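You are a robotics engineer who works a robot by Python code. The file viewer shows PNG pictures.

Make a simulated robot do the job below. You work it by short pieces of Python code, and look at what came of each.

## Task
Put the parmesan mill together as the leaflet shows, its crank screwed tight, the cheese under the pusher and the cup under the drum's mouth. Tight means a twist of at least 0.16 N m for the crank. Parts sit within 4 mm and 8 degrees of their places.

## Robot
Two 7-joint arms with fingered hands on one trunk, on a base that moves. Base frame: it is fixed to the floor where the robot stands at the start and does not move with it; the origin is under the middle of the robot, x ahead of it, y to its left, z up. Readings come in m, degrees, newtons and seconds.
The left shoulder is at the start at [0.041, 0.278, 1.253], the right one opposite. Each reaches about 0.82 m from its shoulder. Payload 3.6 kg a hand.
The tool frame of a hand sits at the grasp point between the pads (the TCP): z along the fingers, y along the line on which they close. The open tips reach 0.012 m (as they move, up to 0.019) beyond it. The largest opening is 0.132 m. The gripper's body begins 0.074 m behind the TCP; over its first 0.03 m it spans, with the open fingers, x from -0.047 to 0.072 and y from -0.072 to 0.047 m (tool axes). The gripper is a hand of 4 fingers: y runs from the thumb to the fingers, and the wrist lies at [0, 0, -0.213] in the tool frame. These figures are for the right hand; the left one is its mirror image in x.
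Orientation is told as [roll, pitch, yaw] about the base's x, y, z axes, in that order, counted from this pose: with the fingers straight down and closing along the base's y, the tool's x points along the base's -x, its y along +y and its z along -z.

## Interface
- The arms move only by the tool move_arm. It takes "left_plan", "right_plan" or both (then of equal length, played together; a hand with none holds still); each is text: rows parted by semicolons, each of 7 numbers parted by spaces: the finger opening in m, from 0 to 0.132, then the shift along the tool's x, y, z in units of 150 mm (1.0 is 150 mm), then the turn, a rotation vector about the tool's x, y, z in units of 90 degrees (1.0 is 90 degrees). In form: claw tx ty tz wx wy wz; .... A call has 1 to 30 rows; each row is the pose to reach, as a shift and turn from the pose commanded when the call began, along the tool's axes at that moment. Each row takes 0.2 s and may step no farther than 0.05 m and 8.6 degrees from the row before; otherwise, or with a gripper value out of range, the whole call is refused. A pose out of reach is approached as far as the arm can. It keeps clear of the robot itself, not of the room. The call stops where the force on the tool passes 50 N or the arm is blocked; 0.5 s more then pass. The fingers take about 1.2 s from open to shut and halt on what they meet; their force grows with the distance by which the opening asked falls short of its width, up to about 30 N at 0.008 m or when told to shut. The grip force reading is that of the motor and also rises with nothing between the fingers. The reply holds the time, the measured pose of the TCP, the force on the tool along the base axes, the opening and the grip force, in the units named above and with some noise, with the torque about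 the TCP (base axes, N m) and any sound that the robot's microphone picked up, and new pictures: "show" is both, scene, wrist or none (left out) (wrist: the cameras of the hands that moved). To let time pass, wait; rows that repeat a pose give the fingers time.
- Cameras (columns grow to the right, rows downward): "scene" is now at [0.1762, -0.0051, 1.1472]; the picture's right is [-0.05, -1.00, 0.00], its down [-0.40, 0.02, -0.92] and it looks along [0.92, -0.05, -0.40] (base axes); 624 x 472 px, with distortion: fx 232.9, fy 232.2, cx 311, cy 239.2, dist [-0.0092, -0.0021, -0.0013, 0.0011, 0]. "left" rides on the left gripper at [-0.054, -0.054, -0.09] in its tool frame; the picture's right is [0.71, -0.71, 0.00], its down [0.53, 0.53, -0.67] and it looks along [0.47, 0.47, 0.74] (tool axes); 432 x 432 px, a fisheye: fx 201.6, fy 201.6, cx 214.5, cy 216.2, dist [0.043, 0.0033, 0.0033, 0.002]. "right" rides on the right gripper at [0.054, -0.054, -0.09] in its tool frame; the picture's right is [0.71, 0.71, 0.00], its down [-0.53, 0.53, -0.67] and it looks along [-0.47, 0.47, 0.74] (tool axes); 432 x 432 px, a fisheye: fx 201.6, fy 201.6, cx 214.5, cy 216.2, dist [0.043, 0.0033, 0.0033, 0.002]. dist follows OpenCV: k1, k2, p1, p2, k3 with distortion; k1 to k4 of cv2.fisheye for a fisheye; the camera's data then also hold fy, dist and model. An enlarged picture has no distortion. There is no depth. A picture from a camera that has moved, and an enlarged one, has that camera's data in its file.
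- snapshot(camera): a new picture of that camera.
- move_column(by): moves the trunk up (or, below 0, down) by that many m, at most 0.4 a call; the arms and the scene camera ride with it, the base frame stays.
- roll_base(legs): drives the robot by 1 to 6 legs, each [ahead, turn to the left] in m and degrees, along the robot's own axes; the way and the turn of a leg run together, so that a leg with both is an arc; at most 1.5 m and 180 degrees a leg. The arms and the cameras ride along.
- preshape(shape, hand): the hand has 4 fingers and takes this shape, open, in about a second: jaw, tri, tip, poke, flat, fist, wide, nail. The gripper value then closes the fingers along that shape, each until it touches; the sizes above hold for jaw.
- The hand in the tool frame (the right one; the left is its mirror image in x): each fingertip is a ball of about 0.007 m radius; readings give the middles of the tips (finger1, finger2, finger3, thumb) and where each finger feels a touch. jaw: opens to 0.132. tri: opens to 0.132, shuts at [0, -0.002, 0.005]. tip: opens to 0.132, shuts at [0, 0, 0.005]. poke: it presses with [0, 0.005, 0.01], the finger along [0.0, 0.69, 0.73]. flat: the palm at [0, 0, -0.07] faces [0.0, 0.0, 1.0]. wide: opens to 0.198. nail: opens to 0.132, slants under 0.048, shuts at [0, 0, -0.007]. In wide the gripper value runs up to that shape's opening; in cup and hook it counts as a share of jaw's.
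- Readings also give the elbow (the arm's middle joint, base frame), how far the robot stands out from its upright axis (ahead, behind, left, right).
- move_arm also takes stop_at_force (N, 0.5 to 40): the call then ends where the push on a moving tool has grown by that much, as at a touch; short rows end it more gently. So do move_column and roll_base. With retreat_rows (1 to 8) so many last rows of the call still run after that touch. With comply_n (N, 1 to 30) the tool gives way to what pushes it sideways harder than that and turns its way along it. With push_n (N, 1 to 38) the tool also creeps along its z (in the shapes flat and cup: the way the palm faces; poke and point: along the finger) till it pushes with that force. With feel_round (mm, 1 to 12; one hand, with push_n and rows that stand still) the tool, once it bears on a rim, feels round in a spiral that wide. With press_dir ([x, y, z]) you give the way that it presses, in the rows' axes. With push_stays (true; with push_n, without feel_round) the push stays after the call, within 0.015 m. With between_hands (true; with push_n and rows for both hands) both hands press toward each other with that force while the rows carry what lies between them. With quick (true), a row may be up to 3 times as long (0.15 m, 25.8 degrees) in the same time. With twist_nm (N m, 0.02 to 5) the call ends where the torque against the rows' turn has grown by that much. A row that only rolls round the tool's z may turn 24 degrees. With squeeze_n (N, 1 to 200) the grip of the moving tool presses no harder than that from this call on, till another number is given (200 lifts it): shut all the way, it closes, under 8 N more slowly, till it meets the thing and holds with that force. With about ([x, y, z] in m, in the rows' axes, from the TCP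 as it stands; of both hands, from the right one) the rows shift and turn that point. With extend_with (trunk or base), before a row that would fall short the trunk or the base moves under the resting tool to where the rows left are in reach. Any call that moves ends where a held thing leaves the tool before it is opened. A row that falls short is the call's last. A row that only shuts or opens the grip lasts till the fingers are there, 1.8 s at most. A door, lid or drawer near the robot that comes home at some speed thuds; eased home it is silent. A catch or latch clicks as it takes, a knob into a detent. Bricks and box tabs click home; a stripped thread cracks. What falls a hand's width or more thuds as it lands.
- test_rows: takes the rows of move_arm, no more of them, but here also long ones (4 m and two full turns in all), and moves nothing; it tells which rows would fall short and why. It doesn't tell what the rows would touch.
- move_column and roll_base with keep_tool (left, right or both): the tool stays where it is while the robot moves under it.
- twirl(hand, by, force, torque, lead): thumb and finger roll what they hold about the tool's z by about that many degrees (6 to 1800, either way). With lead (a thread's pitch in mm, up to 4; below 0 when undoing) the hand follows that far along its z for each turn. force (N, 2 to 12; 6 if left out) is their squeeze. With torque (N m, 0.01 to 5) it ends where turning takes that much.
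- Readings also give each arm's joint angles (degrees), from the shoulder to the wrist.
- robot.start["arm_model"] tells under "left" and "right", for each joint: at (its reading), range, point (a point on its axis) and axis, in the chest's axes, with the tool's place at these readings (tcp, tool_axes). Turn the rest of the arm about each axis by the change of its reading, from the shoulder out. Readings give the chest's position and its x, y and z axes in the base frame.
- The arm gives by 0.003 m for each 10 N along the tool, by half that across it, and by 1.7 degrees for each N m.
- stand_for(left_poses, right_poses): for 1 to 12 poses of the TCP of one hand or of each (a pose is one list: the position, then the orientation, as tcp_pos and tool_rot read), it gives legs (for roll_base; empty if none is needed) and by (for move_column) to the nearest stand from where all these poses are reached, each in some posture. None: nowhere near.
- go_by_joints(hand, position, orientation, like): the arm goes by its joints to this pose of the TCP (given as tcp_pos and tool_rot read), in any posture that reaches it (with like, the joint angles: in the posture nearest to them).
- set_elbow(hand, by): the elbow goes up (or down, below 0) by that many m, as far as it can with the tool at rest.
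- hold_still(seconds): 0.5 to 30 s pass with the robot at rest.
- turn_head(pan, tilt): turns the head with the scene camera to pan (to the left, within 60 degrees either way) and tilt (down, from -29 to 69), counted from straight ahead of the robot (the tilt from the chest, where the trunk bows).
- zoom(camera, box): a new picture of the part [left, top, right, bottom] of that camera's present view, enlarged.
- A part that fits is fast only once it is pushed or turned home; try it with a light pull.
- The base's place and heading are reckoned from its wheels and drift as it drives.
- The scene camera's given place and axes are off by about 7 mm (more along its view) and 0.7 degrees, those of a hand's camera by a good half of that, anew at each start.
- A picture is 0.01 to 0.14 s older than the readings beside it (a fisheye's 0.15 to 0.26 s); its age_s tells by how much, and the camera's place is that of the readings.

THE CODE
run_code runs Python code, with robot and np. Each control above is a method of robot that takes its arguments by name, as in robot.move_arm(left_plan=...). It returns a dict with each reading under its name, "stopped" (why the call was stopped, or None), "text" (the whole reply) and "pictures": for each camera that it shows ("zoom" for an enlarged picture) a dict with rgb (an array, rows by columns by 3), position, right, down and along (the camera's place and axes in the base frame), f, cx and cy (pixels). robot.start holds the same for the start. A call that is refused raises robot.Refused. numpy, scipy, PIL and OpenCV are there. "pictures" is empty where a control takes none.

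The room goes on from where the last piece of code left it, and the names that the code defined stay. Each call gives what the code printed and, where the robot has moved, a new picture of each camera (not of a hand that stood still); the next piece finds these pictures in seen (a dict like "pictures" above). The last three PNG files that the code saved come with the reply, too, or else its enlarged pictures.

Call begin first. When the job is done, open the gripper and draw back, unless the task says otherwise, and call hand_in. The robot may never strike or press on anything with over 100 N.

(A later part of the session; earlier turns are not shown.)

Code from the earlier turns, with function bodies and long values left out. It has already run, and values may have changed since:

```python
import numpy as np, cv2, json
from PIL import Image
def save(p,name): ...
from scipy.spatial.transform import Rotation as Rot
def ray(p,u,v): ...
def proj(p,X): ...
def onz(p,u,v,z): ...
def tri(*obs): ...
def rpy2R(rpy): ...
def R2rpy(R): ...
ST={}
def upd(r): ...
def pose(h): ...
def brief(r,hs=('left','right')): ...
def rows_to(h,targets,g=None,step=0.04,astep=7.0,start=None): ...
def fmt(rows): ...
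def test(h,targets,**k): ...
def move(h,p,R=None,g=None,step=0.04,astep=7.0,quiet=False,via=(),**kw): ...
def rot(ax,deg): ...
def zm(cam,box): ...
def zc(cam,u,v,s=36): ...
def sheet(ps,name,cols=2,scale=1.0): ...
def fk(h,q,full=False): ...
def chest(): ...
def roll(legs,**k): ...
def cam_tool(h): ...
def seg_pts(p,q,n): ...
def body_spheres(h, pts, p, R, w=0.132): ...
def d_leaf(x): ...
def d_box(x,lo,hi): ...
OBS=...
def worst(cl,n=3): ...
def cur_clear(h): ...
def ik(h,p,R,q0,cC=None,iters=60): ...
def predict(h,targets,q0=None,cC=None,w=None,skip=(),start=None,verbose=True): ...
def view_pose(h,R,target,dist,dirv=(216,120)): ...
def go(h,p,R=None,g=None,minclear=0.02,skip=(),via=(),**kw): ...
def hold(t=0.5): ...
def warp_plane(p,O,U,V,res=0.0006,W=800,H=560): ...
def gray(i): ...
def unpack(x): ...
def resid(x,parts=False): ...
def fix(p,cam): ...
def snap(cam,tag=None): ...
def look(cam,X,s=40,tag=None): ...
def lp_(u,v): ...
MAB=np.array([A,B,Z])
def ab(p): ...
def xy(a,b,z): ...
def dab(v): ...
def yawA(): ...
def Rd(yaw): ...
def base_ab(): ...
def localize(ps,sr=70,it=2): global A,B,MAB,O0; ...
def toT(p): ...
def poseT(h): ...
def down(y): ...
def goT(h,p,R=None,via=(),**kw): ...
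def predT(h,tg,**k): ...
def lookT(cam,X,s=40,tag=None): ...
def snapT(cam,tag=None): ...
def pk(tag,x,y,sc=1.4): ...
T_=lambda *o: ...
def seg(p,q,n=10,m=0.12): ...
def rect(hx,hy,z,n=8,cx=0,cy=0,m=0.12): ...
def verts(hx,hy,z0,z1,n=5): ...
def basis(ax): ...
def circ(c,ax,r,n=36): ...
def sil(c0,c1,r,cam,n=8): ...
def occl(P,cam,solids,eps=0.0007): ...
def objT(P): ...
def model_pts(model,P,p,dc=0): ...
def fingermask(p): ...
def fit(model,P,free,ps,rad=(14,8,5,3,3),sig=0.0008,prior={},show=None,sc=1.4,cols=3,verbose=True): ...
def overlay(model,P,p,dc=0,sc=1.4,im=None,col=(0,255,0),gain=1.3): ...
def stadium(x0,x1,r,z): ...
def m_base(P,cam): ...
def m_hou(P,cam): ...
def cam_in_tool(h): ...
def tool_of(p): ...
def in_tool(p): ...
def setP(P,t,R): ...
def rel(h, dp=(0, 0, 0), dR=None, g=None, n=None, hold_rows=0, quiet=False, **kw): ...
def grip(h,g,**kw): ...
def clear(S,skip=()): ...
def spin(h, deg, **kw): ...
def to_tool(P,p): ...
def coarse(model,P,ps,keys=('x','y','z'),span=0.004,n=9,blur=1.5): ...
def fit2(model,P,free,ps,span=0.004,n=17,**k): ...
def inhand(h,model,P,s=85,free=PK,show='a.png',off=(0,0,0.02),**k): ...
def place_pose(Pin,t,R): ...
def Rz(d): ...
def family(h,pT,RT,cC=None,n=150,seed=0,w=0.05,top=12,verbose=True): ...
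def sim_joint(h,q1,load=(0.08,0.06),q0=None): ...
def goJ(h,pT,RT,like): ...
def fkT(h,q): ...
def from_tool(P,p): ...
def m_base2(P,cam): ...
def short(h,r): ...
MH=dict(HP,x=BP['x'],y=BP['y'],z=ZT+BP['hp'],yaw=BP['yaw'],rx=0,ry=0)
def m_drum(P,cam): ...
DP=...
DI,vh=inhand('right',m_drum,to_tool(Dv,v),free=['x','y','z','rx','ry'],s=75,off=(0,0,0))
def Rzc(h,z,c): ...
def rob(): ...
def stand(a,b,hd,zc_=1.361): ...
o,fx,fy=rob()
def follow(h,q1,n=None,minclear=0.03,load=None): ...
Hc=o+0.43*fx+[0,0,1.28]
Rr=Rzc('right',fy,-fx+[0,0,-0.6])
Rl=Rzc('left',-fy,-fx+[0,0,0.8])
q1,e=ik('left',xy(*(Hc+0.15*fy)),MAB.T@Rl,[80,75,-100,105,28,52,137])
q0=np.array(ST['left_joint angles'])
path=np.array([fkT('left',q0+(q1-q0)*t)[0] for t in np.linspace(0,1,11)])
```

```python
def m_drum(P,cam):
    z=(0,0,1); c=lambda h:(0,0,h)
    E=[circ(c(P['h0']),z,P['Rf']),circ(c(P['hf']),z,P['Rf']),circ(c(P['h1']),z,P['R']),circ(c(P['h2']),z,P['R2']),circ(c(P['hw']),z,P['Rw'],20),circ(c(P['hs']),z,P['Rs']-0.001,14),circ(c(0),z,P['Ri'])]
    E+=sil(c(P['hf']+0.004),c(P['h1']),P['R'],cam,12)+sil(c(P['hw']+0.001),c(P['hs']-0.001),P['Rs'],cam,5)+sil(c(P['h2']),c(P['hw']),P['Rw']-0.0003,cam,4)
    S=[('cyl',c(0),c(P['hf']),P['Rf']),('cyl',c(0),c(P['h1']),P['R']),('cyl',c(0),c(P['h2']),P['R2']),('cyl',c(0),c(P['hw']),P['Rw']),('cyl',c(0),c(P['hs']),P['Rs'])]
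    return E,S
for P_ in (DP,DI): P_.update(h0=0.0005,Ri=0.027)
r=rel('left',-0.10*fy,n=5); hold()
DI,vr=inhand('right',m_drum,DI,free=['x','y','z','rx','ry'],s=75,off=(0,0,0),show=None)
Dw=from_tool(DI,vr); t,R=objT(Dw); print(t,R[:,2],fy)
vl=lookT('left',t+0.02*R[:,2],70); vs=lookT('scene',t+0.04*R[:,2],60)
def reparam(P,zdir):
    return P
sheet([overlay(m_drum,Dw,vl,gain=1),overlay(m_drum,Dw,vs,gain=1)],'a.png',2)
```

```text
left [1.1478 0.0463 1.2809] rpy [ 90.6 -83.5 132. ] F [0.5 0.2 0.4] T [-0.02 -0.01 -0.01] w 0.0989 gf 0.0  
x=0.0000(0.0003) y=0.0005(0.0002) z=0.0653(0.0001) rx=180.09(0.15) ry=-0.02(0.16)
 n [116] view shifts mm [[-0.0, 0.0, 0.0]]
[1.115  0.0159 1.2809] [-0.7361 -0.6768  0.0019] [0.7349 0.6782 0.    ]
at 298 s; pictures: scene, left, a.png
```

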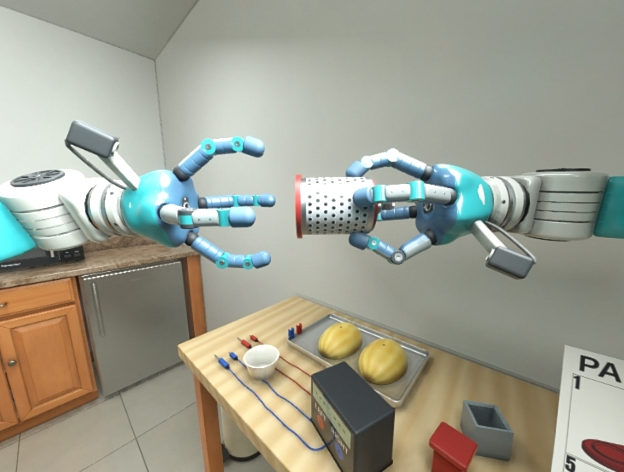

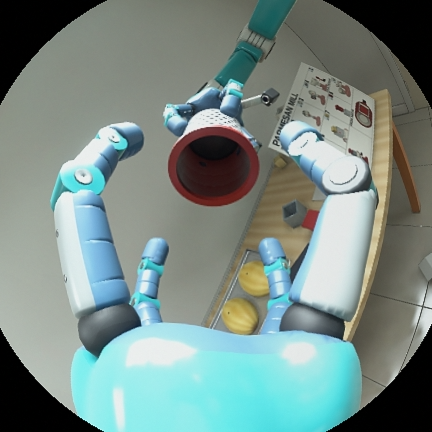

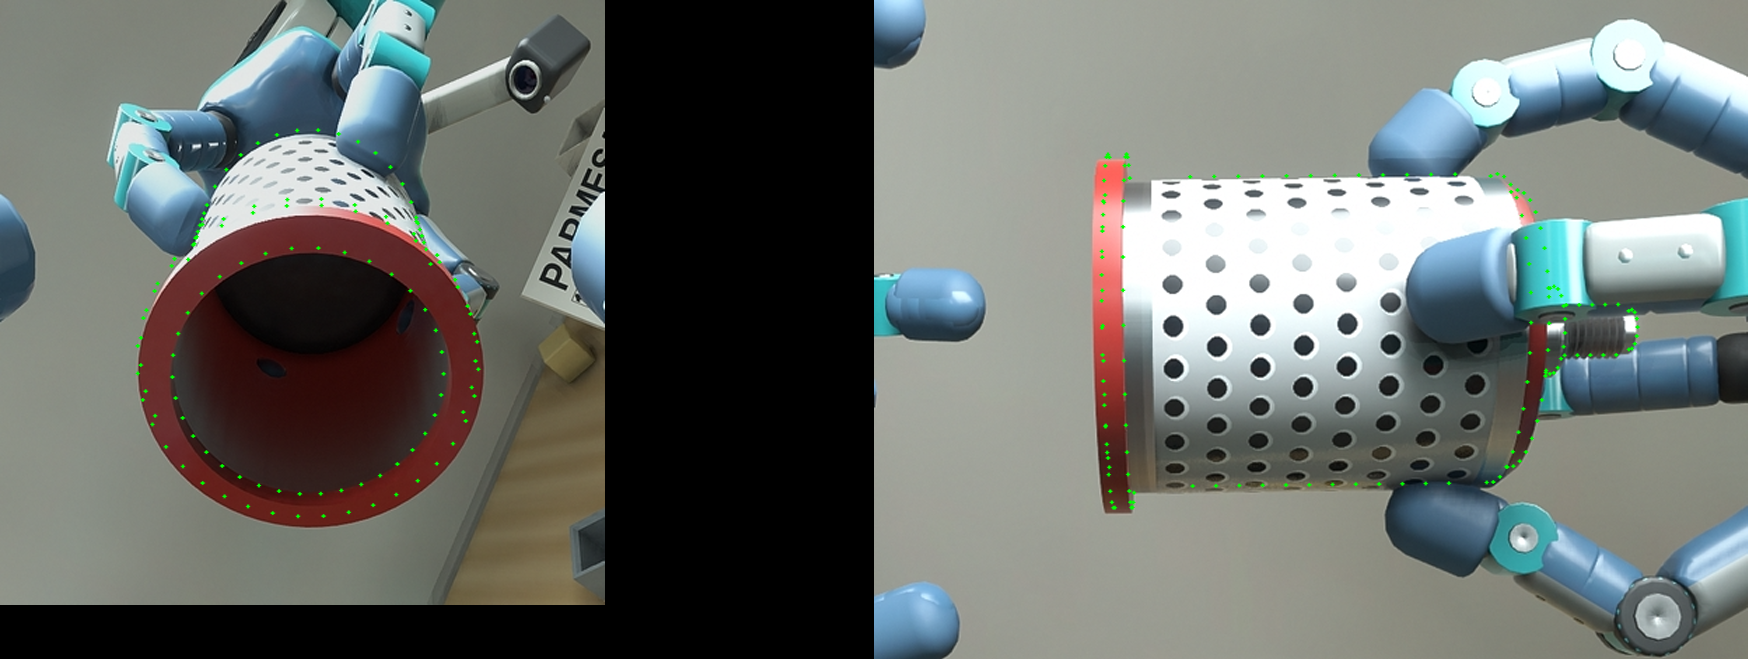

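```python
def reframe(p,t,R):
    q=dict(p); q['position']=R.T@(p['position']-t)
    for k in('right','down','along'): q[k]=R.T@p[k]
    return q
def axisP(P,t,zd):
    zd=zd/np.linalg.norm(zd); P=dict(P); P['x'],P['y'],P['z']=map(float,t); P['yaw']=0.
    P['rx']=float(np.degrees(-np.arcsin(zd[1]))); P['ry']=float(np.degrees(np.arctan2(zd[0],zd[2]))); return P
tl,Rl_=tool_of(vl); t,R=objT(Dw)
DL=axisP(Dw,Rl_.T@(t-tl),Rl_.T@R[:,2]); DL.update(h0=-0.0005,hf=0.005)
vs['mask']=False; vl['mask']=False
DL=fit(m_drum,DL,['x','y','z','rx','ry','h0','hf','Ri','Rf','h1','h2','hs','hw'],[reframe(v_,tl,Rl_) for v_ in (vl,vs,vr)],rad=(10,8,6,4,3,2,2),sig=0.001,show='a.png',cols=3,sc=1.2)
DL=fit(m_drum,DL,['x','y','z'],[in_tool(vl)],rad=(8,6,4,3,2,2),sig=1e-5)
```

```text
x=0.0005(0.0006) y=-0.0012(0.0006) z=0.0451(0.0006) rx=0.01(0.13) ry=-0.14(0.08) h0=0.0004(0.0001) hf=0.0054(0.0002) Ri=0.0276(0.0001) Rf=0.0337(0.0001) h1=0.0749(0.0003) h2=0.0789(0.0003) hs=0.1027(0.0003) hw=0.0871(0.0003)
 n [109, 139, 116] view shifts mm [[-0.1, -0.4, 1.6], [-0.2, 0.9, -0.4], [0.3, -0.5, -1.2]]
x=0.0006(0.0001) y=-0.0008(0.0001) z=0.0435(0.0002)
 n [109] view shifts mm [[0.0, -0.0, 0.0]]
at 298 s; pictures: none, as the robot has not moved
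```

```python
def relt(h,dt=(0,0,0),rv=(0,0,0),**kw):
    R=poseT(h)[1]; dR=None if not np.any(rv) else Rot.from_rotvec(R@np.radians(rv)).as_matrix()
    return rel(h,R@np.asarray(dt,float),dR,**kw)
relt('left',(0.0006,-0.0008,0.0545),g=0.09,stop_at_force=4); hold()
DL2,vl=inhand('left',m_drum,dict(DL,x=0,y=0,z=-0.011),free=['x','y','z'],s=80,off=(0,0,0),show=None)
assert abs(DL2['z']+0.011)<0.003
relt('left',(DL2['x'],DL2['y'],DL2['z']+0.011))
r=grip('left',0.045,squeeze_n=22); r=hold(1.0); short('left',r); short('right',r); print(r.get('left_touch'),r.get('right_touch'))
save(lookT('scene',poseT('left')[0],70),'a.png')
```

```text
left [1.1075 0.011  1.2786] rpy [ 90.6 -83.5 132.1] F [ 0.  -1.   0.9] T [-0.01  0.03  0.02] w 0.0894 gf 0.0  
x=-0.0013(0.0001) y=0.0018(0.0001) z=-0.0106(0.0002)
 n [86] view shifts mm [[-0.0, 0.0, 0.0]]
left [1.1096 0.0099 1.2804] rpy [ 90.8 -83.5 132. ] F [0.6 0.7 0. ] T [ 0.04 -0.    0.01] w 0.0894 gf 0.0  
left [1.1091 0.0096 1.2804] rpy [ 91.  -83.6 132. ] F [-0.8 -0.4 -0.3] T [ 0.02 -0.    0.11] w 0.0546 gf 21.6  
left [1.1081 0.0075 1.28  ] rpy [ 90.9 -83.6 132.1] F [-1.8 -1.5 -0.2] T [-0.03  0.01  0.07] w 0.0546 gf 21.8  
right [ 1.0695 -0.0275  1.2805] rpy [ 89.8  14.  -47.6] F [ 1.8  1.2 -1.1] T [ 0.01  0.02 -0.11] w 0.0557 gf 21.9  
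[[-0.03, -0.0002, 0.0047], [0.0004, 0.0302, 0.0041], [0.0293, 0.0006, 0.0049], [0.0003, -0.0297, 0.0017]] [[0.0288, 0.0002, 0.0046], [0.0003, 0.0299, 0.0041], [-0.0305, 0.0005, 0.0038], [0.0002, -0.0286, 0.0039]]
at 305 s; pictures: scene, left, a.png
```

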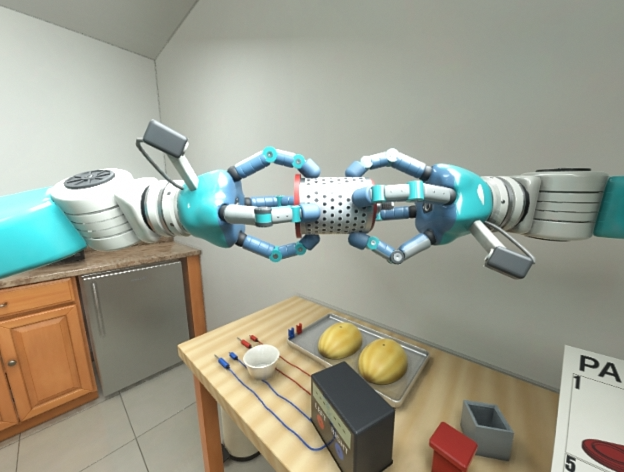

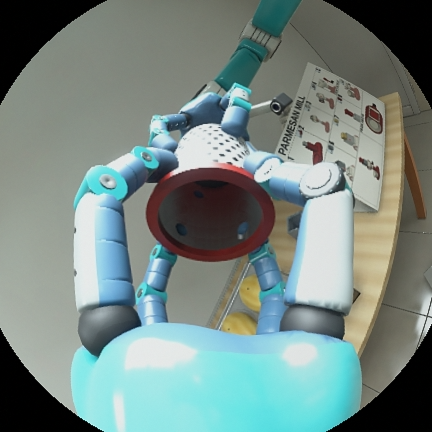

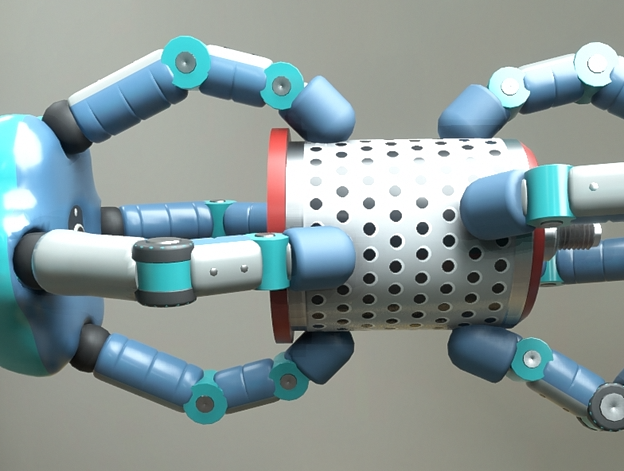

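```python
grip('right',0.095)
relt('right',(0,0,-0.10),n=5); r=hold(); short('left',r); print(r.get('left_touch'))
t_,R_=poseT('left')
vl=lookT('left',t_+0.02*R_[:,2],85); vs=lookT('scene',t_+0.04*R_[:,2],60); vr=lookT('right',t_+0.06*R_[:,2],55)
tl,Rl_=tool_of(vl)
DL=fit2(m_drum,dict(DL,x=0,y=0,z=-0.011),['x','y','z','rx','ry'],[reframe(v_,tl,Rl_) for v_ in (vl,vs,vr)],n=9,rad=(10,8,6,4,3,2,2),sig=0.001,show='a.png',cols=3,sc=1.2)
DL=fit(m_drum,DL,['x','y','z'],[in_tool(vl)],rad=(8,6,4,3,2,2),sig=1e-5)
```

```text
right [ 1.0676 -0.028   1.281 ] rpy [ 89.8  14.  -47.5] F [ 0.4  0.2 -0. ] T [-0.02  0.02  0.04] w 0.092 gf 0.1  
right [ 0.992  -0.0966  1.281 ] rpy [ 89.9  14.1 -47.5] F [ 0.5  0.3 -0.5] T [ 0.01  0.02 -0.03] w 0.092 gf 0.0  
left [1.1083 0.0089 1.2797] rpy [ 90.1 -83.5 132.5] F [0. 0. 0.] T [ 0.02 -0.05  0.  ] w 0.0546 gf 21.8  
[[-0.0301, -0.0002, 0.0052], [0.0004, 0.0302, 0.0056], [0.0293, -0.0001, 0.0048], [0.0002, -0.0303, 0.0017]]
x=-0.0006(0.0006) y=-0.0000(0.0006) z=-0.0116(0.0006) rx=1.15(0.12) ry=0.01(0.09)
 n [80, 125, 134] view shifts mm [[-0.1, -0.7, 0.3], [-0.1, 0.6, -0.5], [0.3, 0.1, 0.1]]
x=-0.0004(0.0001) y=0.0006(0.0001) z=-0.0120(0.0002)
 n [80] view shifts mm [[-0.0, -0.0, 0.0]]
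at 308 s; pictures: scene, right
```

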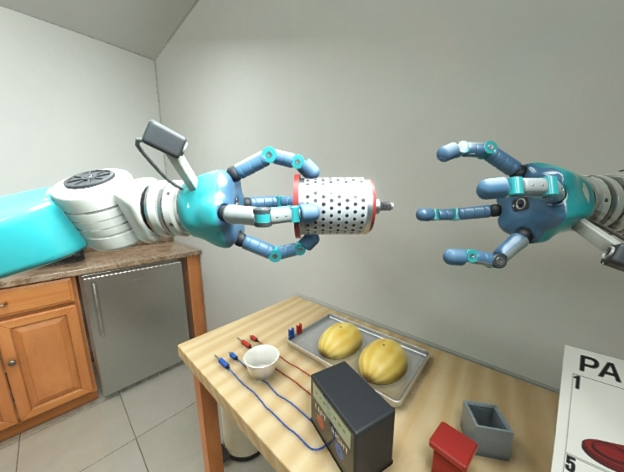

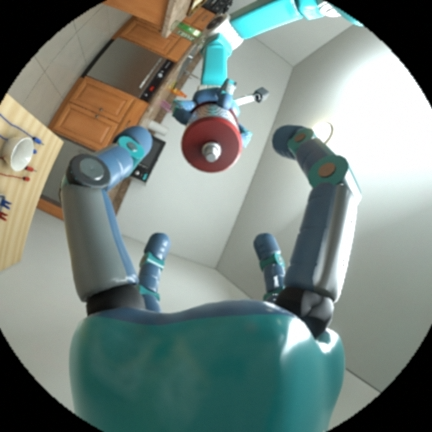

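```python
o,fx,fy=rob()
goT('right',o+0.36*fx-0.27*fy+[0,0,1.28],down(-47+30),astep=7)
pL=o+0.50*fx+0.36*fy+[0,0,1.33]; RL=Rzc('left',fx,[0,0,1])
predT('left',[(pL,RL)])
goT('left',pL,RL,astep=6,step=0.03)
print(ab(ST['left_elbow']),ab(ST['right_elbow']),ST['stands out'])
```

```text
right at [ 0.8671 -0.1214  1.2797] err 0.0022 rot err 0.5 F [0.4, -0.8, 0.2] w 0.092 q [ 88.  76. -64. 122. -70.  95. 126.] [(0.167, 'leaf', 'finger'), (0.278, 'wall', 'elbow')]  {'left_touch': [[-0.0303, 0.0, 0.0054], [-0.0004, 0.0302, 0.0055], [0.0291, 0.0001, 0.0036], [-0.0005, -0.0297, 0.0013]]}
left pred err 0.0197 q [ 45.  95. -55. 139. 164.  58.  62.] elbow [1.32  0.638 1.404] [(0.214, 'island', 'elbow'), (0.284, 'box', 'knuckle'), (0.359, 'leaf', 'finger')]
left at [1.4224 0.2072 1.3317] err 0.0033 rot err 0.2 F [0.6, -0.1, -0.7] w 0.0547 q [ 74.  98. -88. 140. 164.  60.  70.] [(0.386, 'island', 'shoulder'), (0.437, 'box', 'knuckle')]  {'left_touch': [[-0.0309, 0.0001, 0.0054], [-0.0004, 0.0301, 0.0049], [0.0292, 0.0002, 0.0043], [0.0, -0.0304, 0.0022]]}
[1.3165 0.6304 1.4419] [ 0.5878 -0.1892  1.4586] [0.511, 0.261, 0.65, 0.58]
at 316 s; pictures: scene, right, left
```

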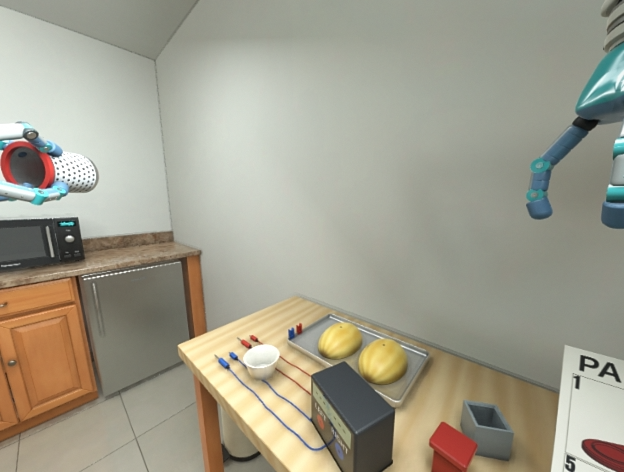

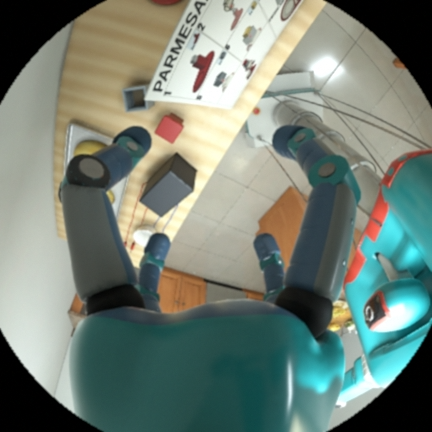

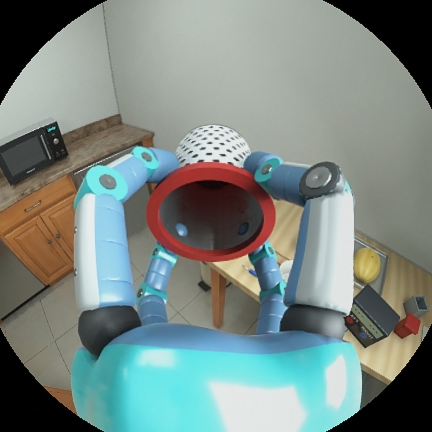

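```python
r=roll([[0,-132.7]])
upd(robot.turn_head(pan=50,tilt=45)); hold()
localize([look('scene',xy(0.67,-0.13,0.97),120)])
print(cur_clear('left'),cur_clear('right'))
```

```text
t=322.6 stopped=None
  left_touch: [[-0.0293, -0.0002, 0.0049], [-0.0008, 0.0306, 0.0051], [0.0282, 0.0004, 0.0047], [-0.0007, -0.0306, 0.0014]]
  stops so far: 1
base (0.819, 0.244, 177.9)
localize n 66 shift mm [-5.3 -2. ] deg -0.85 res 0.15
localize n 51 shift mm [ 0.1 -0.2] deg -0.10 res 0.11
base (0.815, 0.25, 178.6)
[(0.151, 'wall', 'elbow'), (0.2, 'leaf', 'wrist'), (0.351, 'gus', 'fore')] [(0.469, 'island', 'shoulder'), (0.637, 'table', 'finger'), (0.674, 'box', 'shoulder')]
at 325 s; pictures: scene, right, left, 459_zoom.png
```

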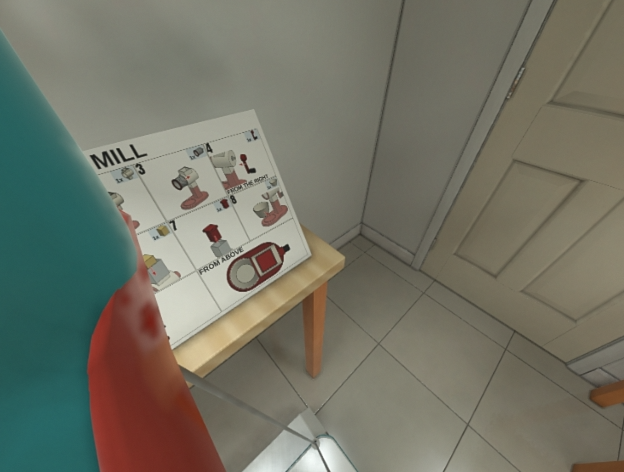

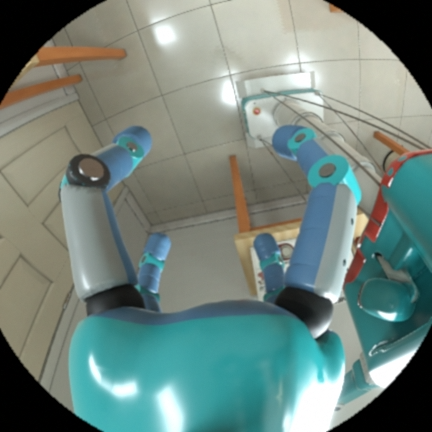

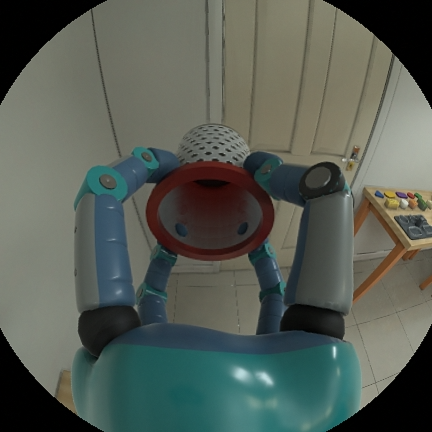

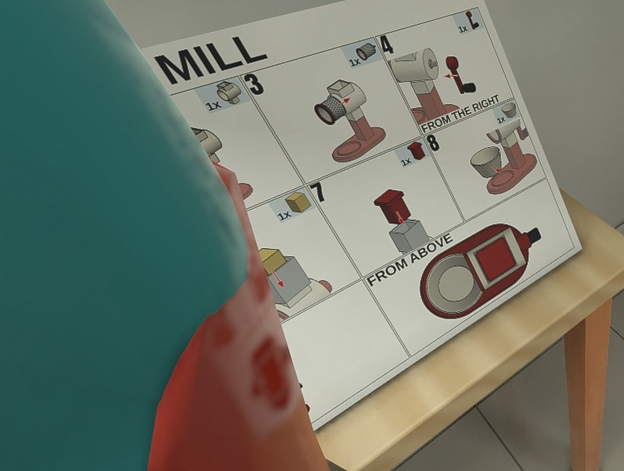

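```python
r=roll([[-0.33,0]]); hold()
localize([look('scene',xy(0.67,-0.13,0.97),100)])
OBS['hopper']=([0.9,-0.325,0.83],[0.985,-0.24,0.897]); OBS['pusher']=([0.935,-0.22,0.83],[1.005,-0.15,0.92])
RI=Rzc('left',(-1,0,0),(0,-0.15,1))
goT('left',(0.70,-0.34,1.27),RI,via=[((0.66,-0.25,1.31),RI)],step=0.03)
print(ab(ST['left_elbow']))
r=upd(robot.move_column(by=-0.07)); short('left',r); print(ST['chest position'],ab(ST['left_elbow']),cur_clear('left'))
predT('left',[((0.745,-0.338,1.10),RI),((0.745,-0.338,0.99),RI),((0.64,-0.338,0.99),RI)])
```

```text
t=327.5 stopped=None
  left_touch: [[-0.0301, 0.0, 0.0039], [-0.0001, 0.029, 0.0038], [0.0296, 0.0008, 0.004], [-0.0005, -0.0301, 0.0021]]
  stops so far: 1
base (1.145, 0.234, 178.2)
localize n 90 shift mm [ 1.1 -1.4] deg 0.06 res 0.09
localize n 90 shift mm [-0.  -0.1] deg -0.02 res 0.10
base (1.145, 0.235, 178.1)
left at [ 0.7005 -0.3407  1.2688] err 0.0015 rot err 0.3 F [0.2, 0.7, -1.4] w 0.0546 q [  61.  119. -104.  117.  106.   45.  136.] [(0.132, 'wall', 'elbow'), (0.156, 'leaf', 'wrist')]  {'left_touch': [[-0.0304, 0.0001, 0.0035], [-0.0002, 0.0305, 0.0036], [0.0293, 0.0001, 0.0043], [-0.0001, -0.0302, 0.0021]]}
[ 1.1241 -0.3407  1.4653]
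left [ 0.7017 -0.3409  1.2023] rpy [-90.  -36.7 -89.7] F [-0.5 -0.3 -0.3] T [ 0.   -0.06  0.01] w 0.0546 gf 21.8  
[0.8755, 0.7393, 1.2868] [ 1.1129 -0.3315  1.4103] [(0.109, 'leaf', 'knuckle'), (0.135, 'wall', 'elbow'), (0.252, 'hopper', 'fore')]
left pred err 0.0000 q [ 33.  80. -90.  82. 104.  60. 137.] elbow [ 1.005 -0.336  1.236] [(0.039, 'hopper', 'wrist'), (0.061, 'fruit', 'wrist'), (0.074, 'leaf', 'fore')]
at 332 s; pictures: scene, right, left, 464_zoom.png
```

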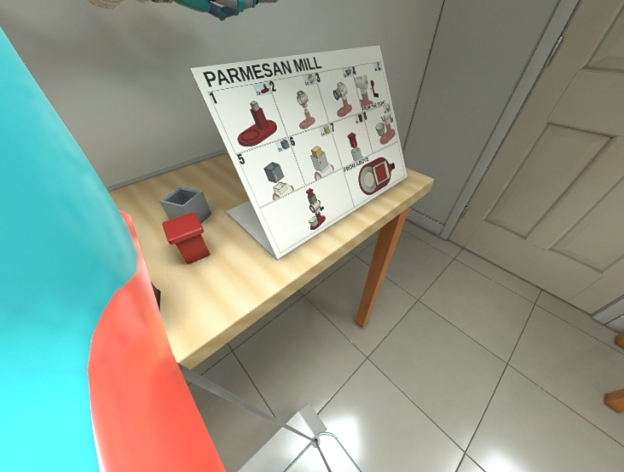

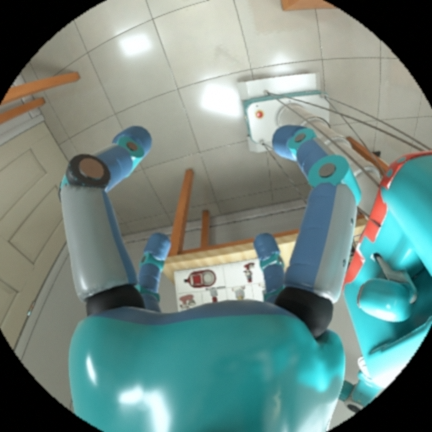

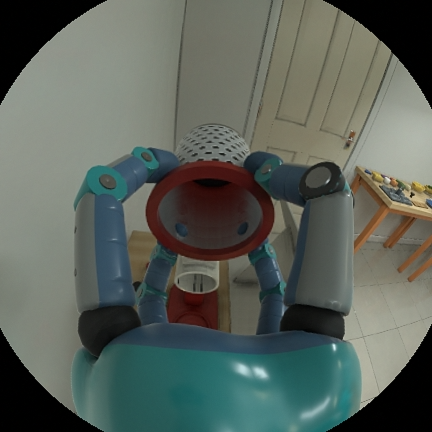

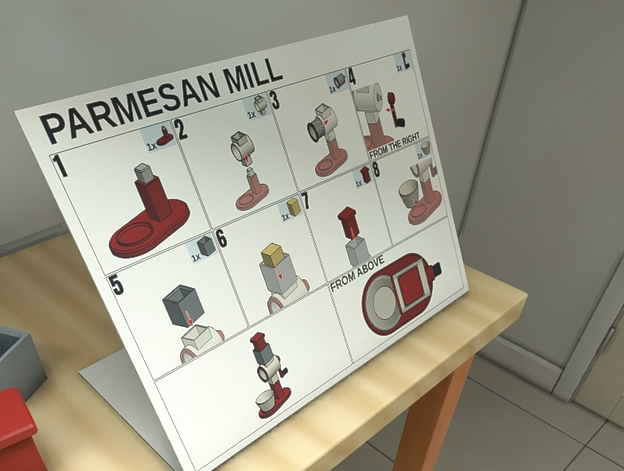

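```python
MH.update(x=0.594,y=-0.3381,z=0.926,yaw=-0.4)
goT('left',(0.755,-0.338,1.09),RI,step=0.025); print(ab(ST['left_elbow']))
goT('left',(0.755,-0.338,0.992),RI,step=0.02); print(ab(ST['left_elbow'])); hold()
v=lookT('left',(0.62,-0.338,1.0),50,'i1')
sheet([overlay(m_hou,MH,v,sc=2)],'a.png',1)
```

```text
left at [ 0.7529 -0.3369  1.0881] err 0.0030 rot err 0.4 F [-0.9, -1.3, -0.2] w 0.0546 q [ 26. 107. -91. 113. 102.  67. 135.] [(0.076, 'leaf', 'wrist'), (0.117, 'wall', 'elbow')]  {'left_touch': [[-0.0301, -0.0002, 0.0055], [0.0006, 0.0296, 0.0052], [0.0294, -0.0002, 0.0041], [0.0, -0.0299, 0.0019]]}
[ 1.0867 -0.3505  1.3511]
left at [ 0.7562 -0.3383  0.9918] err 0.0013 rot err 0.4 F [-0.2, 0.1, -1.0] w 0.0546 q [ 21.  91. -92.  98. 101.  73. 135.] [(0.044, 'hopper', 'fore'), (0.056, 'fruit', 'wrist')]  {'left_touch': [[-0.0295, -0.0001, 0.0045], [0.0006, 0.0303, 0.0032], [0.0284, -0.0003, 0.0042], [0.0, -0.0295, 0.0018]]}
[ 1.0584 -0.3537  1.2654]
at 336 s; pictures: scene, left, a.png
```

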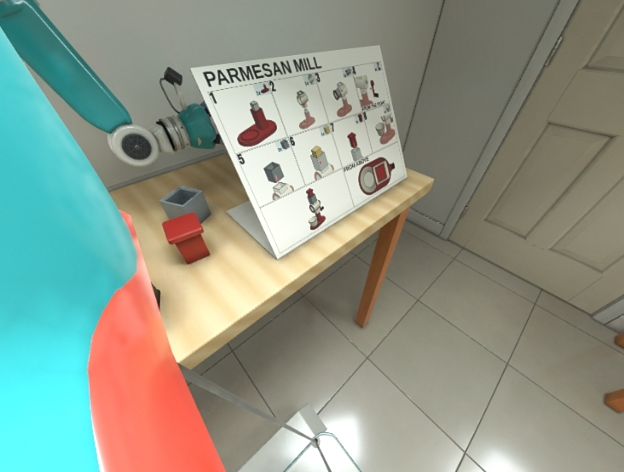

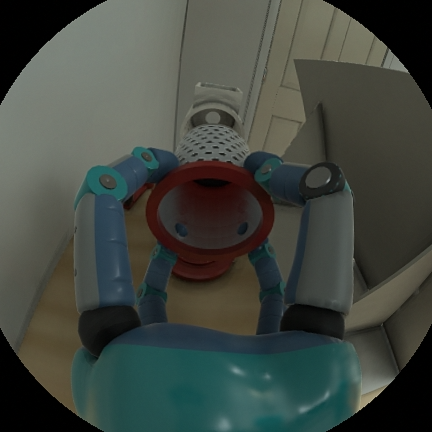

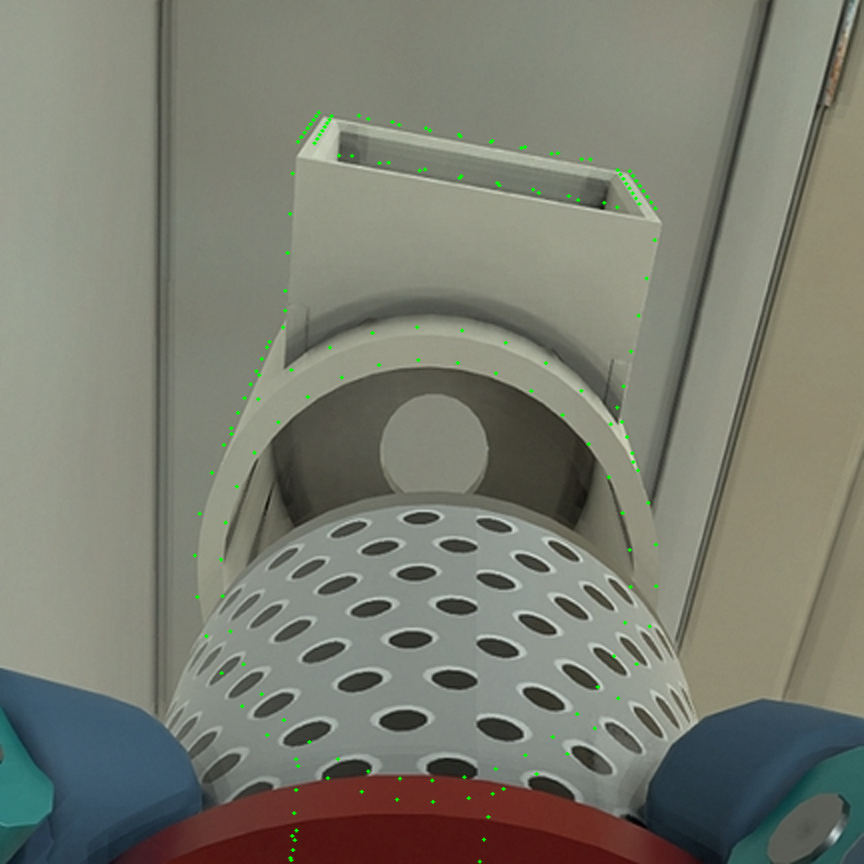

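```python
def masked(p,*occ,grow=5):
    q=dict(p); q.pop('_fm',None); m=fingermask(q).copy() if p.get('mask',True) else np.zeros(np.asarray(p['rgb']).shape[:2],np.uint8); mm=np.zeros_like(m)
    for model,P in occ:
        _,_,S,cam,t,R=model_pts(model,P,p)
        for s in S:
            if s[0]=='box': X=np.array([[s[1+i][0],s[1+j][1],s[1+k][2]] for i in(0,1) for j in(0,1) for k in(0,1)])
            else: ax=np.array(s[2],float)-s[1]; X=np.vstack([circ(s[1],ax,s[3])[0],circ(s[2],ax,s[3])[0]])
            uv=np.clip(proj(p,X@R.T+t),-5000,5000).astype(np.int32); cv2.fillConvexPoly(mm,cv2.convexHull(uv),1)
    q['_fm']=m|cv2.dilate(mm,np.ones((grow,grow),np.uint8)); q['mask']=True
    return q
def drum_state(show='a.png'):
    global DL,Hv
    DL,vl=inhand('left',m_drum,DL,free=['x','y','z','rx','ry'],s=85,off=(0,0,0.02),show=None,n=7,span=0.0015,prior={'rx':0.3,'ry':0.3})
    v=lookT('left',(0.62,-0.338,1.0),50); Dw=from_tool(DL,v)
    vm=masked(v,(m_drum,Dw))
    Hv=fit2(m_hou,MH,['x','y','z'],[vm],sig=1e-5,n=9,prior={'x':0.0015})
    im=overlay(m_hou,Hv,v,sc=2); im=overlay(m_drum,Dw,v,sc=2,im=im,col=(255,255,0)); Image.fromarray(im).save(show)
    t,R=objT(Dw); th,Rh=objT(Hv); mouth=th+Rh@[Hv['xm'],0,Hv['hax']]
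    nose=t+R[:,2]*DL['h2']; print('nose',nose,'flange',t,'axis',R[:,2],'mouth',mouth,'axis',-Rh[:,0])
    return t,R[:,2],mouth,-Rh[:,0]
def turn_between(u,v):
    c=np.cross(u,v); s=np.linalg.norm(c); return np.eye(3) if s<1e-9 else Rot.from_rotvec(c/s*np.arctan2(s,u@v)).as_matrix()
def align_drum(gap):
    t,ax,mouth,hx=drum_state(); dR=turn_between(ax,hx); tcp=tool_of(snapT('left'))[0]
    want=mouth-hx*(gap+DL['h2']); dp=want-(tcp+dR@(t-tcp)); print('move',dp,'turn',Rot.from_matrix(dR).as_rotvec(degrees=True))
    rel('left',dp,dR,n=max(2,int(np.linalg.norm(dp)/0.008))); hold()
align_drum(0.03)
t,ax,mouth,hx=drum_state()
```

```text
x=-0.0008(0.0001) y=0.0005(0.0001) z=-0.0114(0.0002) rx=1.07(0.14) ry=0.24(0.14)
 n [99] view shifts mm [[0.0, 0.0, 0.0]]
x=0.5937(0.0006) y=-0.3376(0.0001) z=0.9252(0.0001)
 n [125] view shifts mm [[-0.0, -0.0, 0.0]]
nose [ 0.6888 -0.3373  0.9922] flange [ 0.7677 -0.3384  0.9915] axis [-0.9999  0.0142  0.0085] mouth [ 0.6316 -0.3379  0.9886] axis [-1.     0.007  0.   ]
move [-0.0272 -0.0003 -0.003 ] turn [-0.0034 -0.4883  0.4161]
left [ 0.727  -0.3379  0.9895] rpy [-89.6 -36.1 -89.7] F [-0.2 -0.1 -1.2] T [ 0.03 -0.04  0.01] w 0.0546 gf 21.9  
x=-0.0008(0.0001) y=0.0005(0.0001) z=-0.0114(0.0002) rx=1.00(0.15) ry=0.33(0.14)
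 n [98] view shifts mm [[-0.0, 0.0, -0.0]]
x=0.5935(0.0005) y=-0.3372(0.0001) z=0.9269(0.0001)
 n [120] view shifts mm [[0.0, 0.0, 0.0]]
nose [ 0.6596 -0.3371  0.9914] flange [ 0.7385 -0.3376  0.9909] axis [-1.     0.006  0.006] mouth [ 0.6314 -0.3375  0.9903] axis [-1.     0.007  0.   ]
at 338 s; pictures: scene, left, a.png
```

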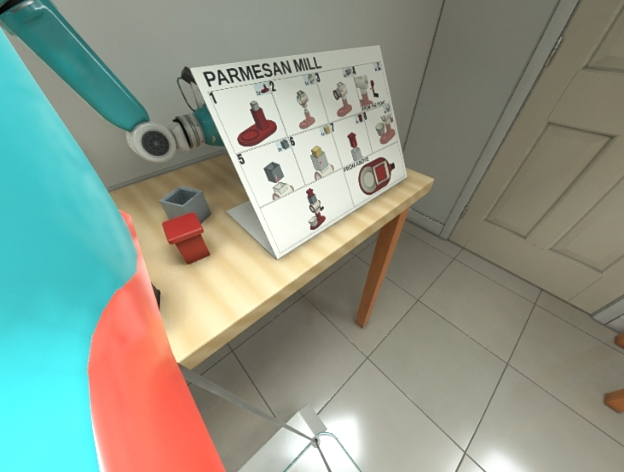

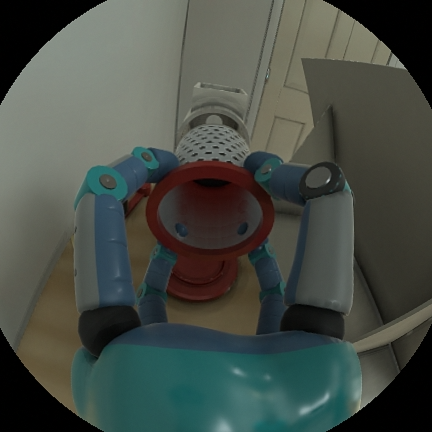

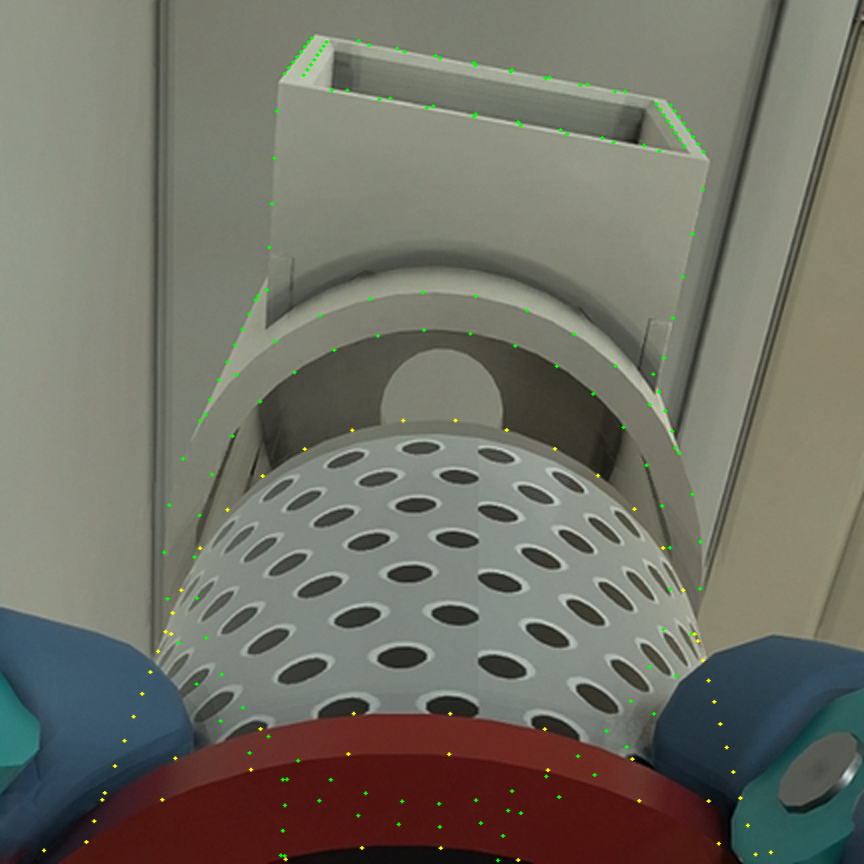

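```python
align_drum(0.006)
t,ax,mouth,hx=drum_state()
nose=t+ax*DL['h2']; off=mouth-nose; lat=off-hx*(off@hx); print('lateral',lat)
rel('left',lat,n=1)
r=rel('left',hx*((off@hx)+0.022),n=10,stop_at_force=4); short('left',hold())
if not r['stopped']:
    r=rel('left',hx*0.028,n=10,stop_at_force=4); short('left',hold())
```

```text
x=-0.0008(0.0001) y=0.0005(0.0001) z=-0.0114(0.0002) rx=1.02(0.14) ry=0.37(0.14)
 n [98] view shifts mm [[-0.0, 0.0, -0.0]]
x=0.5935(0.0005) y=-0.3373(0.0001) z=0.9269(0.0001)
 n [120] view shifts mm [[0.0, 0.0, 0.0]]
nose [ 0.6596 -0.337   0.9914] flange [ 0.7385 -0.3376  0.9909] axis [-1.      0.0068  0.0058] mouth [ 0.6314 -0.3375  0.9903] axis [-1.     0.007  0.   ]
move [-0.0222 -0.0005 -0.0007] turn [-0.0023 -0.3339 -0.0129]
left [ 0.7052 -0.339   0.9875] rpy [-88.9 -36.2 -90.2] F [ 0.6  0.1 -1.5] T [-0.02 -0.04  0.01] w 0.0546 gf 21.6  
x=-0.0008(0.0001) y=0.0005(0.0001) z=-0.0114(0.0002) rx=1.04(0.14) ry=0.39(0.14)
 n [99] view shifts mm [[-0.0, 0.0, -0.0]]
x=0.5948(0.0004) y=-0.3368(0.0001) z=0.9242(0.0001)
 n [117] view shifts mm [[-0.0, -0.0, 0.0]]
nose [ 0.6394 -0.3375  0.9862] flange [ 0.7183 -0.3381  0.9867] axis [-1.      0.0075 -0.0059] mouth [ 0.6326 -0.337   0.9876] axis [-1.     0.007  0.   ]
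lateral [0.     0.0005 0.0013]
left [ 0.7052 -0.3386  0.9902] rpy [-88.8 -36.1 -90.3] F [-0.1 -0.5 -0.6] T [-0.02 -0.06 -0.02] w 0.0546 gf 22.3  
left [ 0.6752 -0.3377  0.9891] rpy [-88.8 -36.1 -90.3] F [-0.3  0.1 -1.3] T [ 0.03 -0.04 -0.01] w 0.0546 gf 21.8  
left [ 0.6754 -0.3377  0.989 ] rpy [-88.8 -36.1 -90.3] F [-0.3 -0.3 -1. ] T [ 0.03 -0.06 -0.01] w 0.0546 gf 22.4  
left [ 0.6483 -0.3373  0.9886] rpy [-88.7 -36.1 -90.2] F [ 0.2  0.1 -1.2] T [ 0.02 -0.05  0.02] w 0.0546 gf 21.7  
left [ 0.6482 -0.3373  0.9885] rpy [-88.8 -36.1 -90.4] F [ 0.4  0.2 -1. ] T [ 0.03 -0.04 -0.04] w 0.0546 gf 21.7
at 346 s; pictures: scene, left, a.png
```

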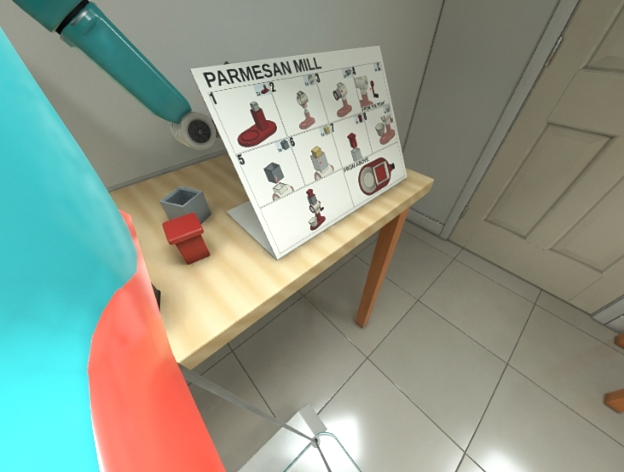

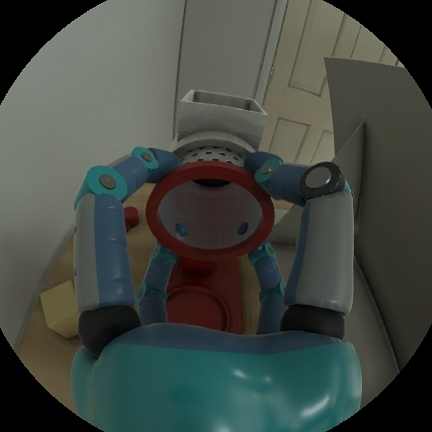

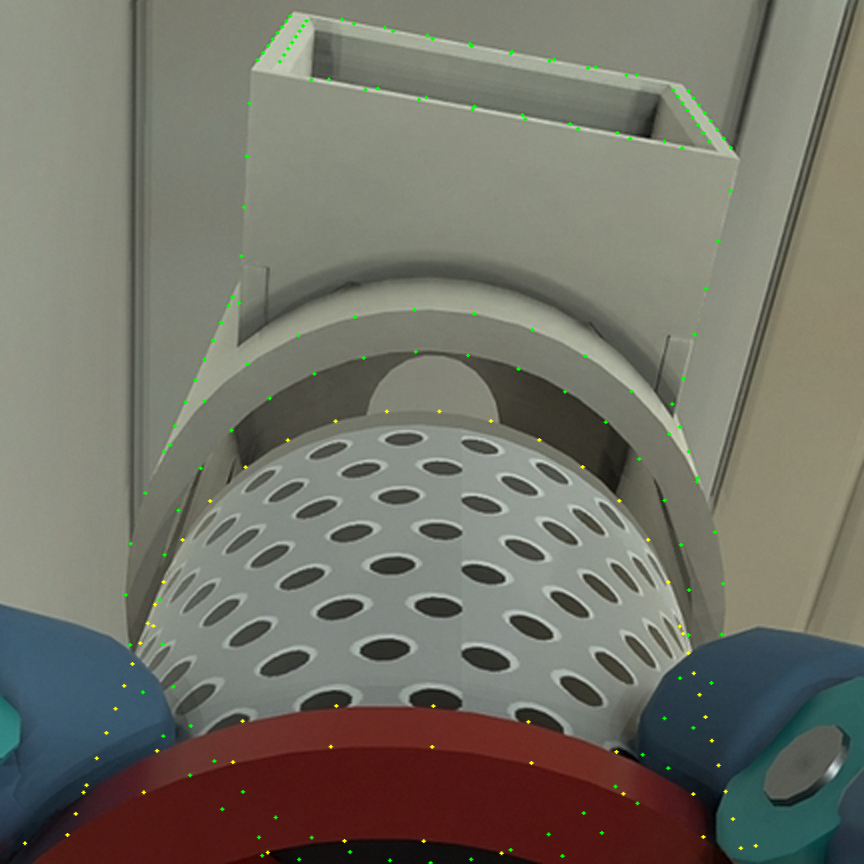

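```python
r=rel('left',hx*0.003,n=3,stop_at_force=3)
grip('left',0.085)
rel('left',-hx*0.032,n=4); hold()
v=lookT('left',(0.66,-0.338,0.99),80)
tl,Rl_=tool_of(v)
D1=fit2(m_drum,dict(DL,z=0.0205),['x','y','z','rx','ry'],[in_tool(v)],sig=1e-5,n=9,show='a.png',sc=2,cols=1,prior={'rx':1,'ry':1})
print(objT(from_tool(D1,v))[0])
```

```text
left [ 0.6449 -0.3383  0.9885] rpy [-88.7 -36.1 -90.4] F [-0.6 -0.3 -1.3] T [ 0.   -0.04  0.02] w 0.0546 gf 21.7  
left [ 0.6439 -0.3377  0.9903] rpy [-89.  -36.1 -90.2] F [ 0.  -0.  -0.3] T [-0.02  0.    0.02] w 0.0836 gf 0.2  
left [ 0.676  -0.3376  0.9886] rpy [-88.9 -36.1 -90.2] F [ 0.7 -0.5  0.1] T [ 0.    0.   -0.01] w 0.0839 gf 0.0  
x=-0.0000(0.0001) y=0.0018(0.0001) z=0.0207(0.0002) rx=0.94(0.21) ry=0.17(0.21)
 n [109] view shifts mm [[0.0, 0.0, -0.0]]
[ 0.6553 -0.339   0.9882]
at 350 s; pictures: scene, left, a.png
```

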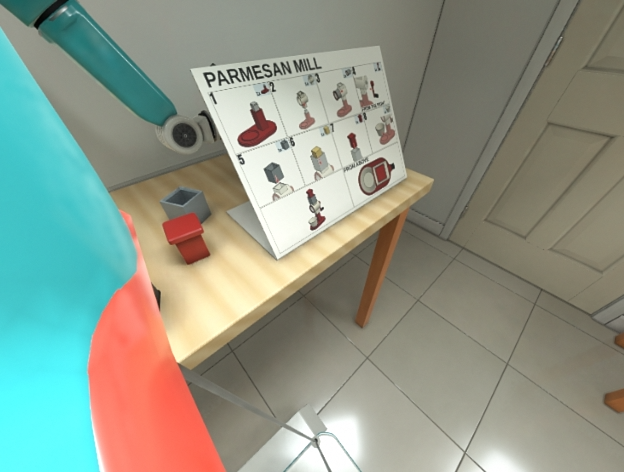

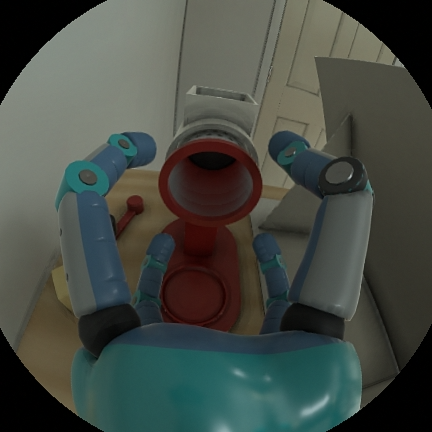

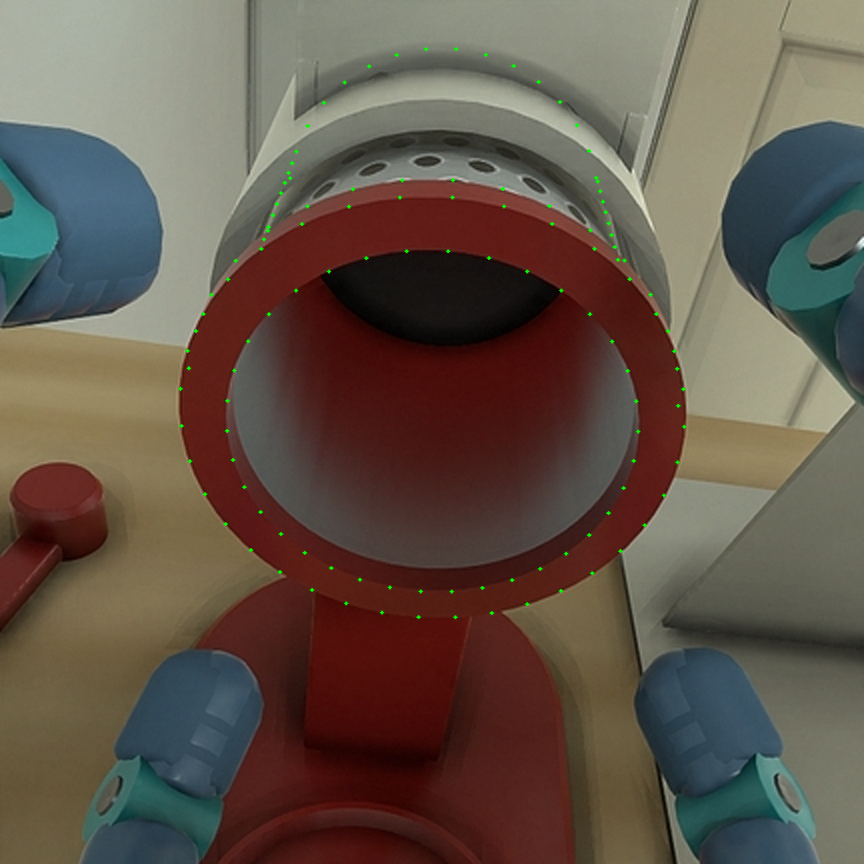

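```python
relt('left',(0,0.001,0),g=0.049,n=1,hold_rows=4); print(ST['left_fingertips'])
r=rel('left',hx*0.032,n=16,stop_at_force=4); r=hold(); short('left',r); print(r.get('left_touch'),ST['left_fingertips'])
v=lookT('left',(0.64,-0.338,0.99),80)
D1=fit2(m_drum,dict(D1,z=0.012),['x','y','z'],[in_tool(v)],sig=1e-5,n=9,show='a.png',sc=2,cols=1)
print(objT(from_tool(D1,v))[0])
```

```text
left [ 0.6765 -0.3383  0.9882] rpy [-88.9 -36.1 -90.2] F [-0.1 -0.2  0.1] T [ 0.03 -0.03  0.  ] w 0.0471 gf 0.1  
[[-0.0266, -0.0003, 0.004], [0.0004, 0.0271, 0.0043], [0.0274, 0.0003, 0.0041], [0.0001, -0.0287, 0.0042]]
left [ 0.6499 -0.3386  0.9884] rpy [-88.9 -36.1 -90.1] F [ 2.  -0.   0.2] T [0.   0.01 0.01] w 0.0493 gf 0.0 stopped in row 16 (left hand): the force on the tool changed by as much as was asked; the  
left [ 0.6501 -0.3386  0.9887] rpy [-88.8 -36.1 -90.3] F [2.4 0.1 0.2] T [ 0.    0.02 -0.02] w 0.0484 gf 0.0  
[[-0.0314, -0.0038, 0.0122], None, [0.0313, -0.003, 0.0128], [0.0002, -0.0336, 0.0133]] [[-0.0311, 0.0007, 0.0053], [-0.0005, 0.0305, 0.0054], [0.0312, -0.0003, 0.0055], [-0.0001, -0.0309, 0.0063]]
x=-0.0001(0.0001) y=0.0000(0.0001) z=0.0125(0.0002)
 n [68] view shifts mm [[0.0, -0.0, -0.0]]
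[ 0.6372 -0.3386  0.9888]
at 356 s; pictures: scene, left, a.png
```

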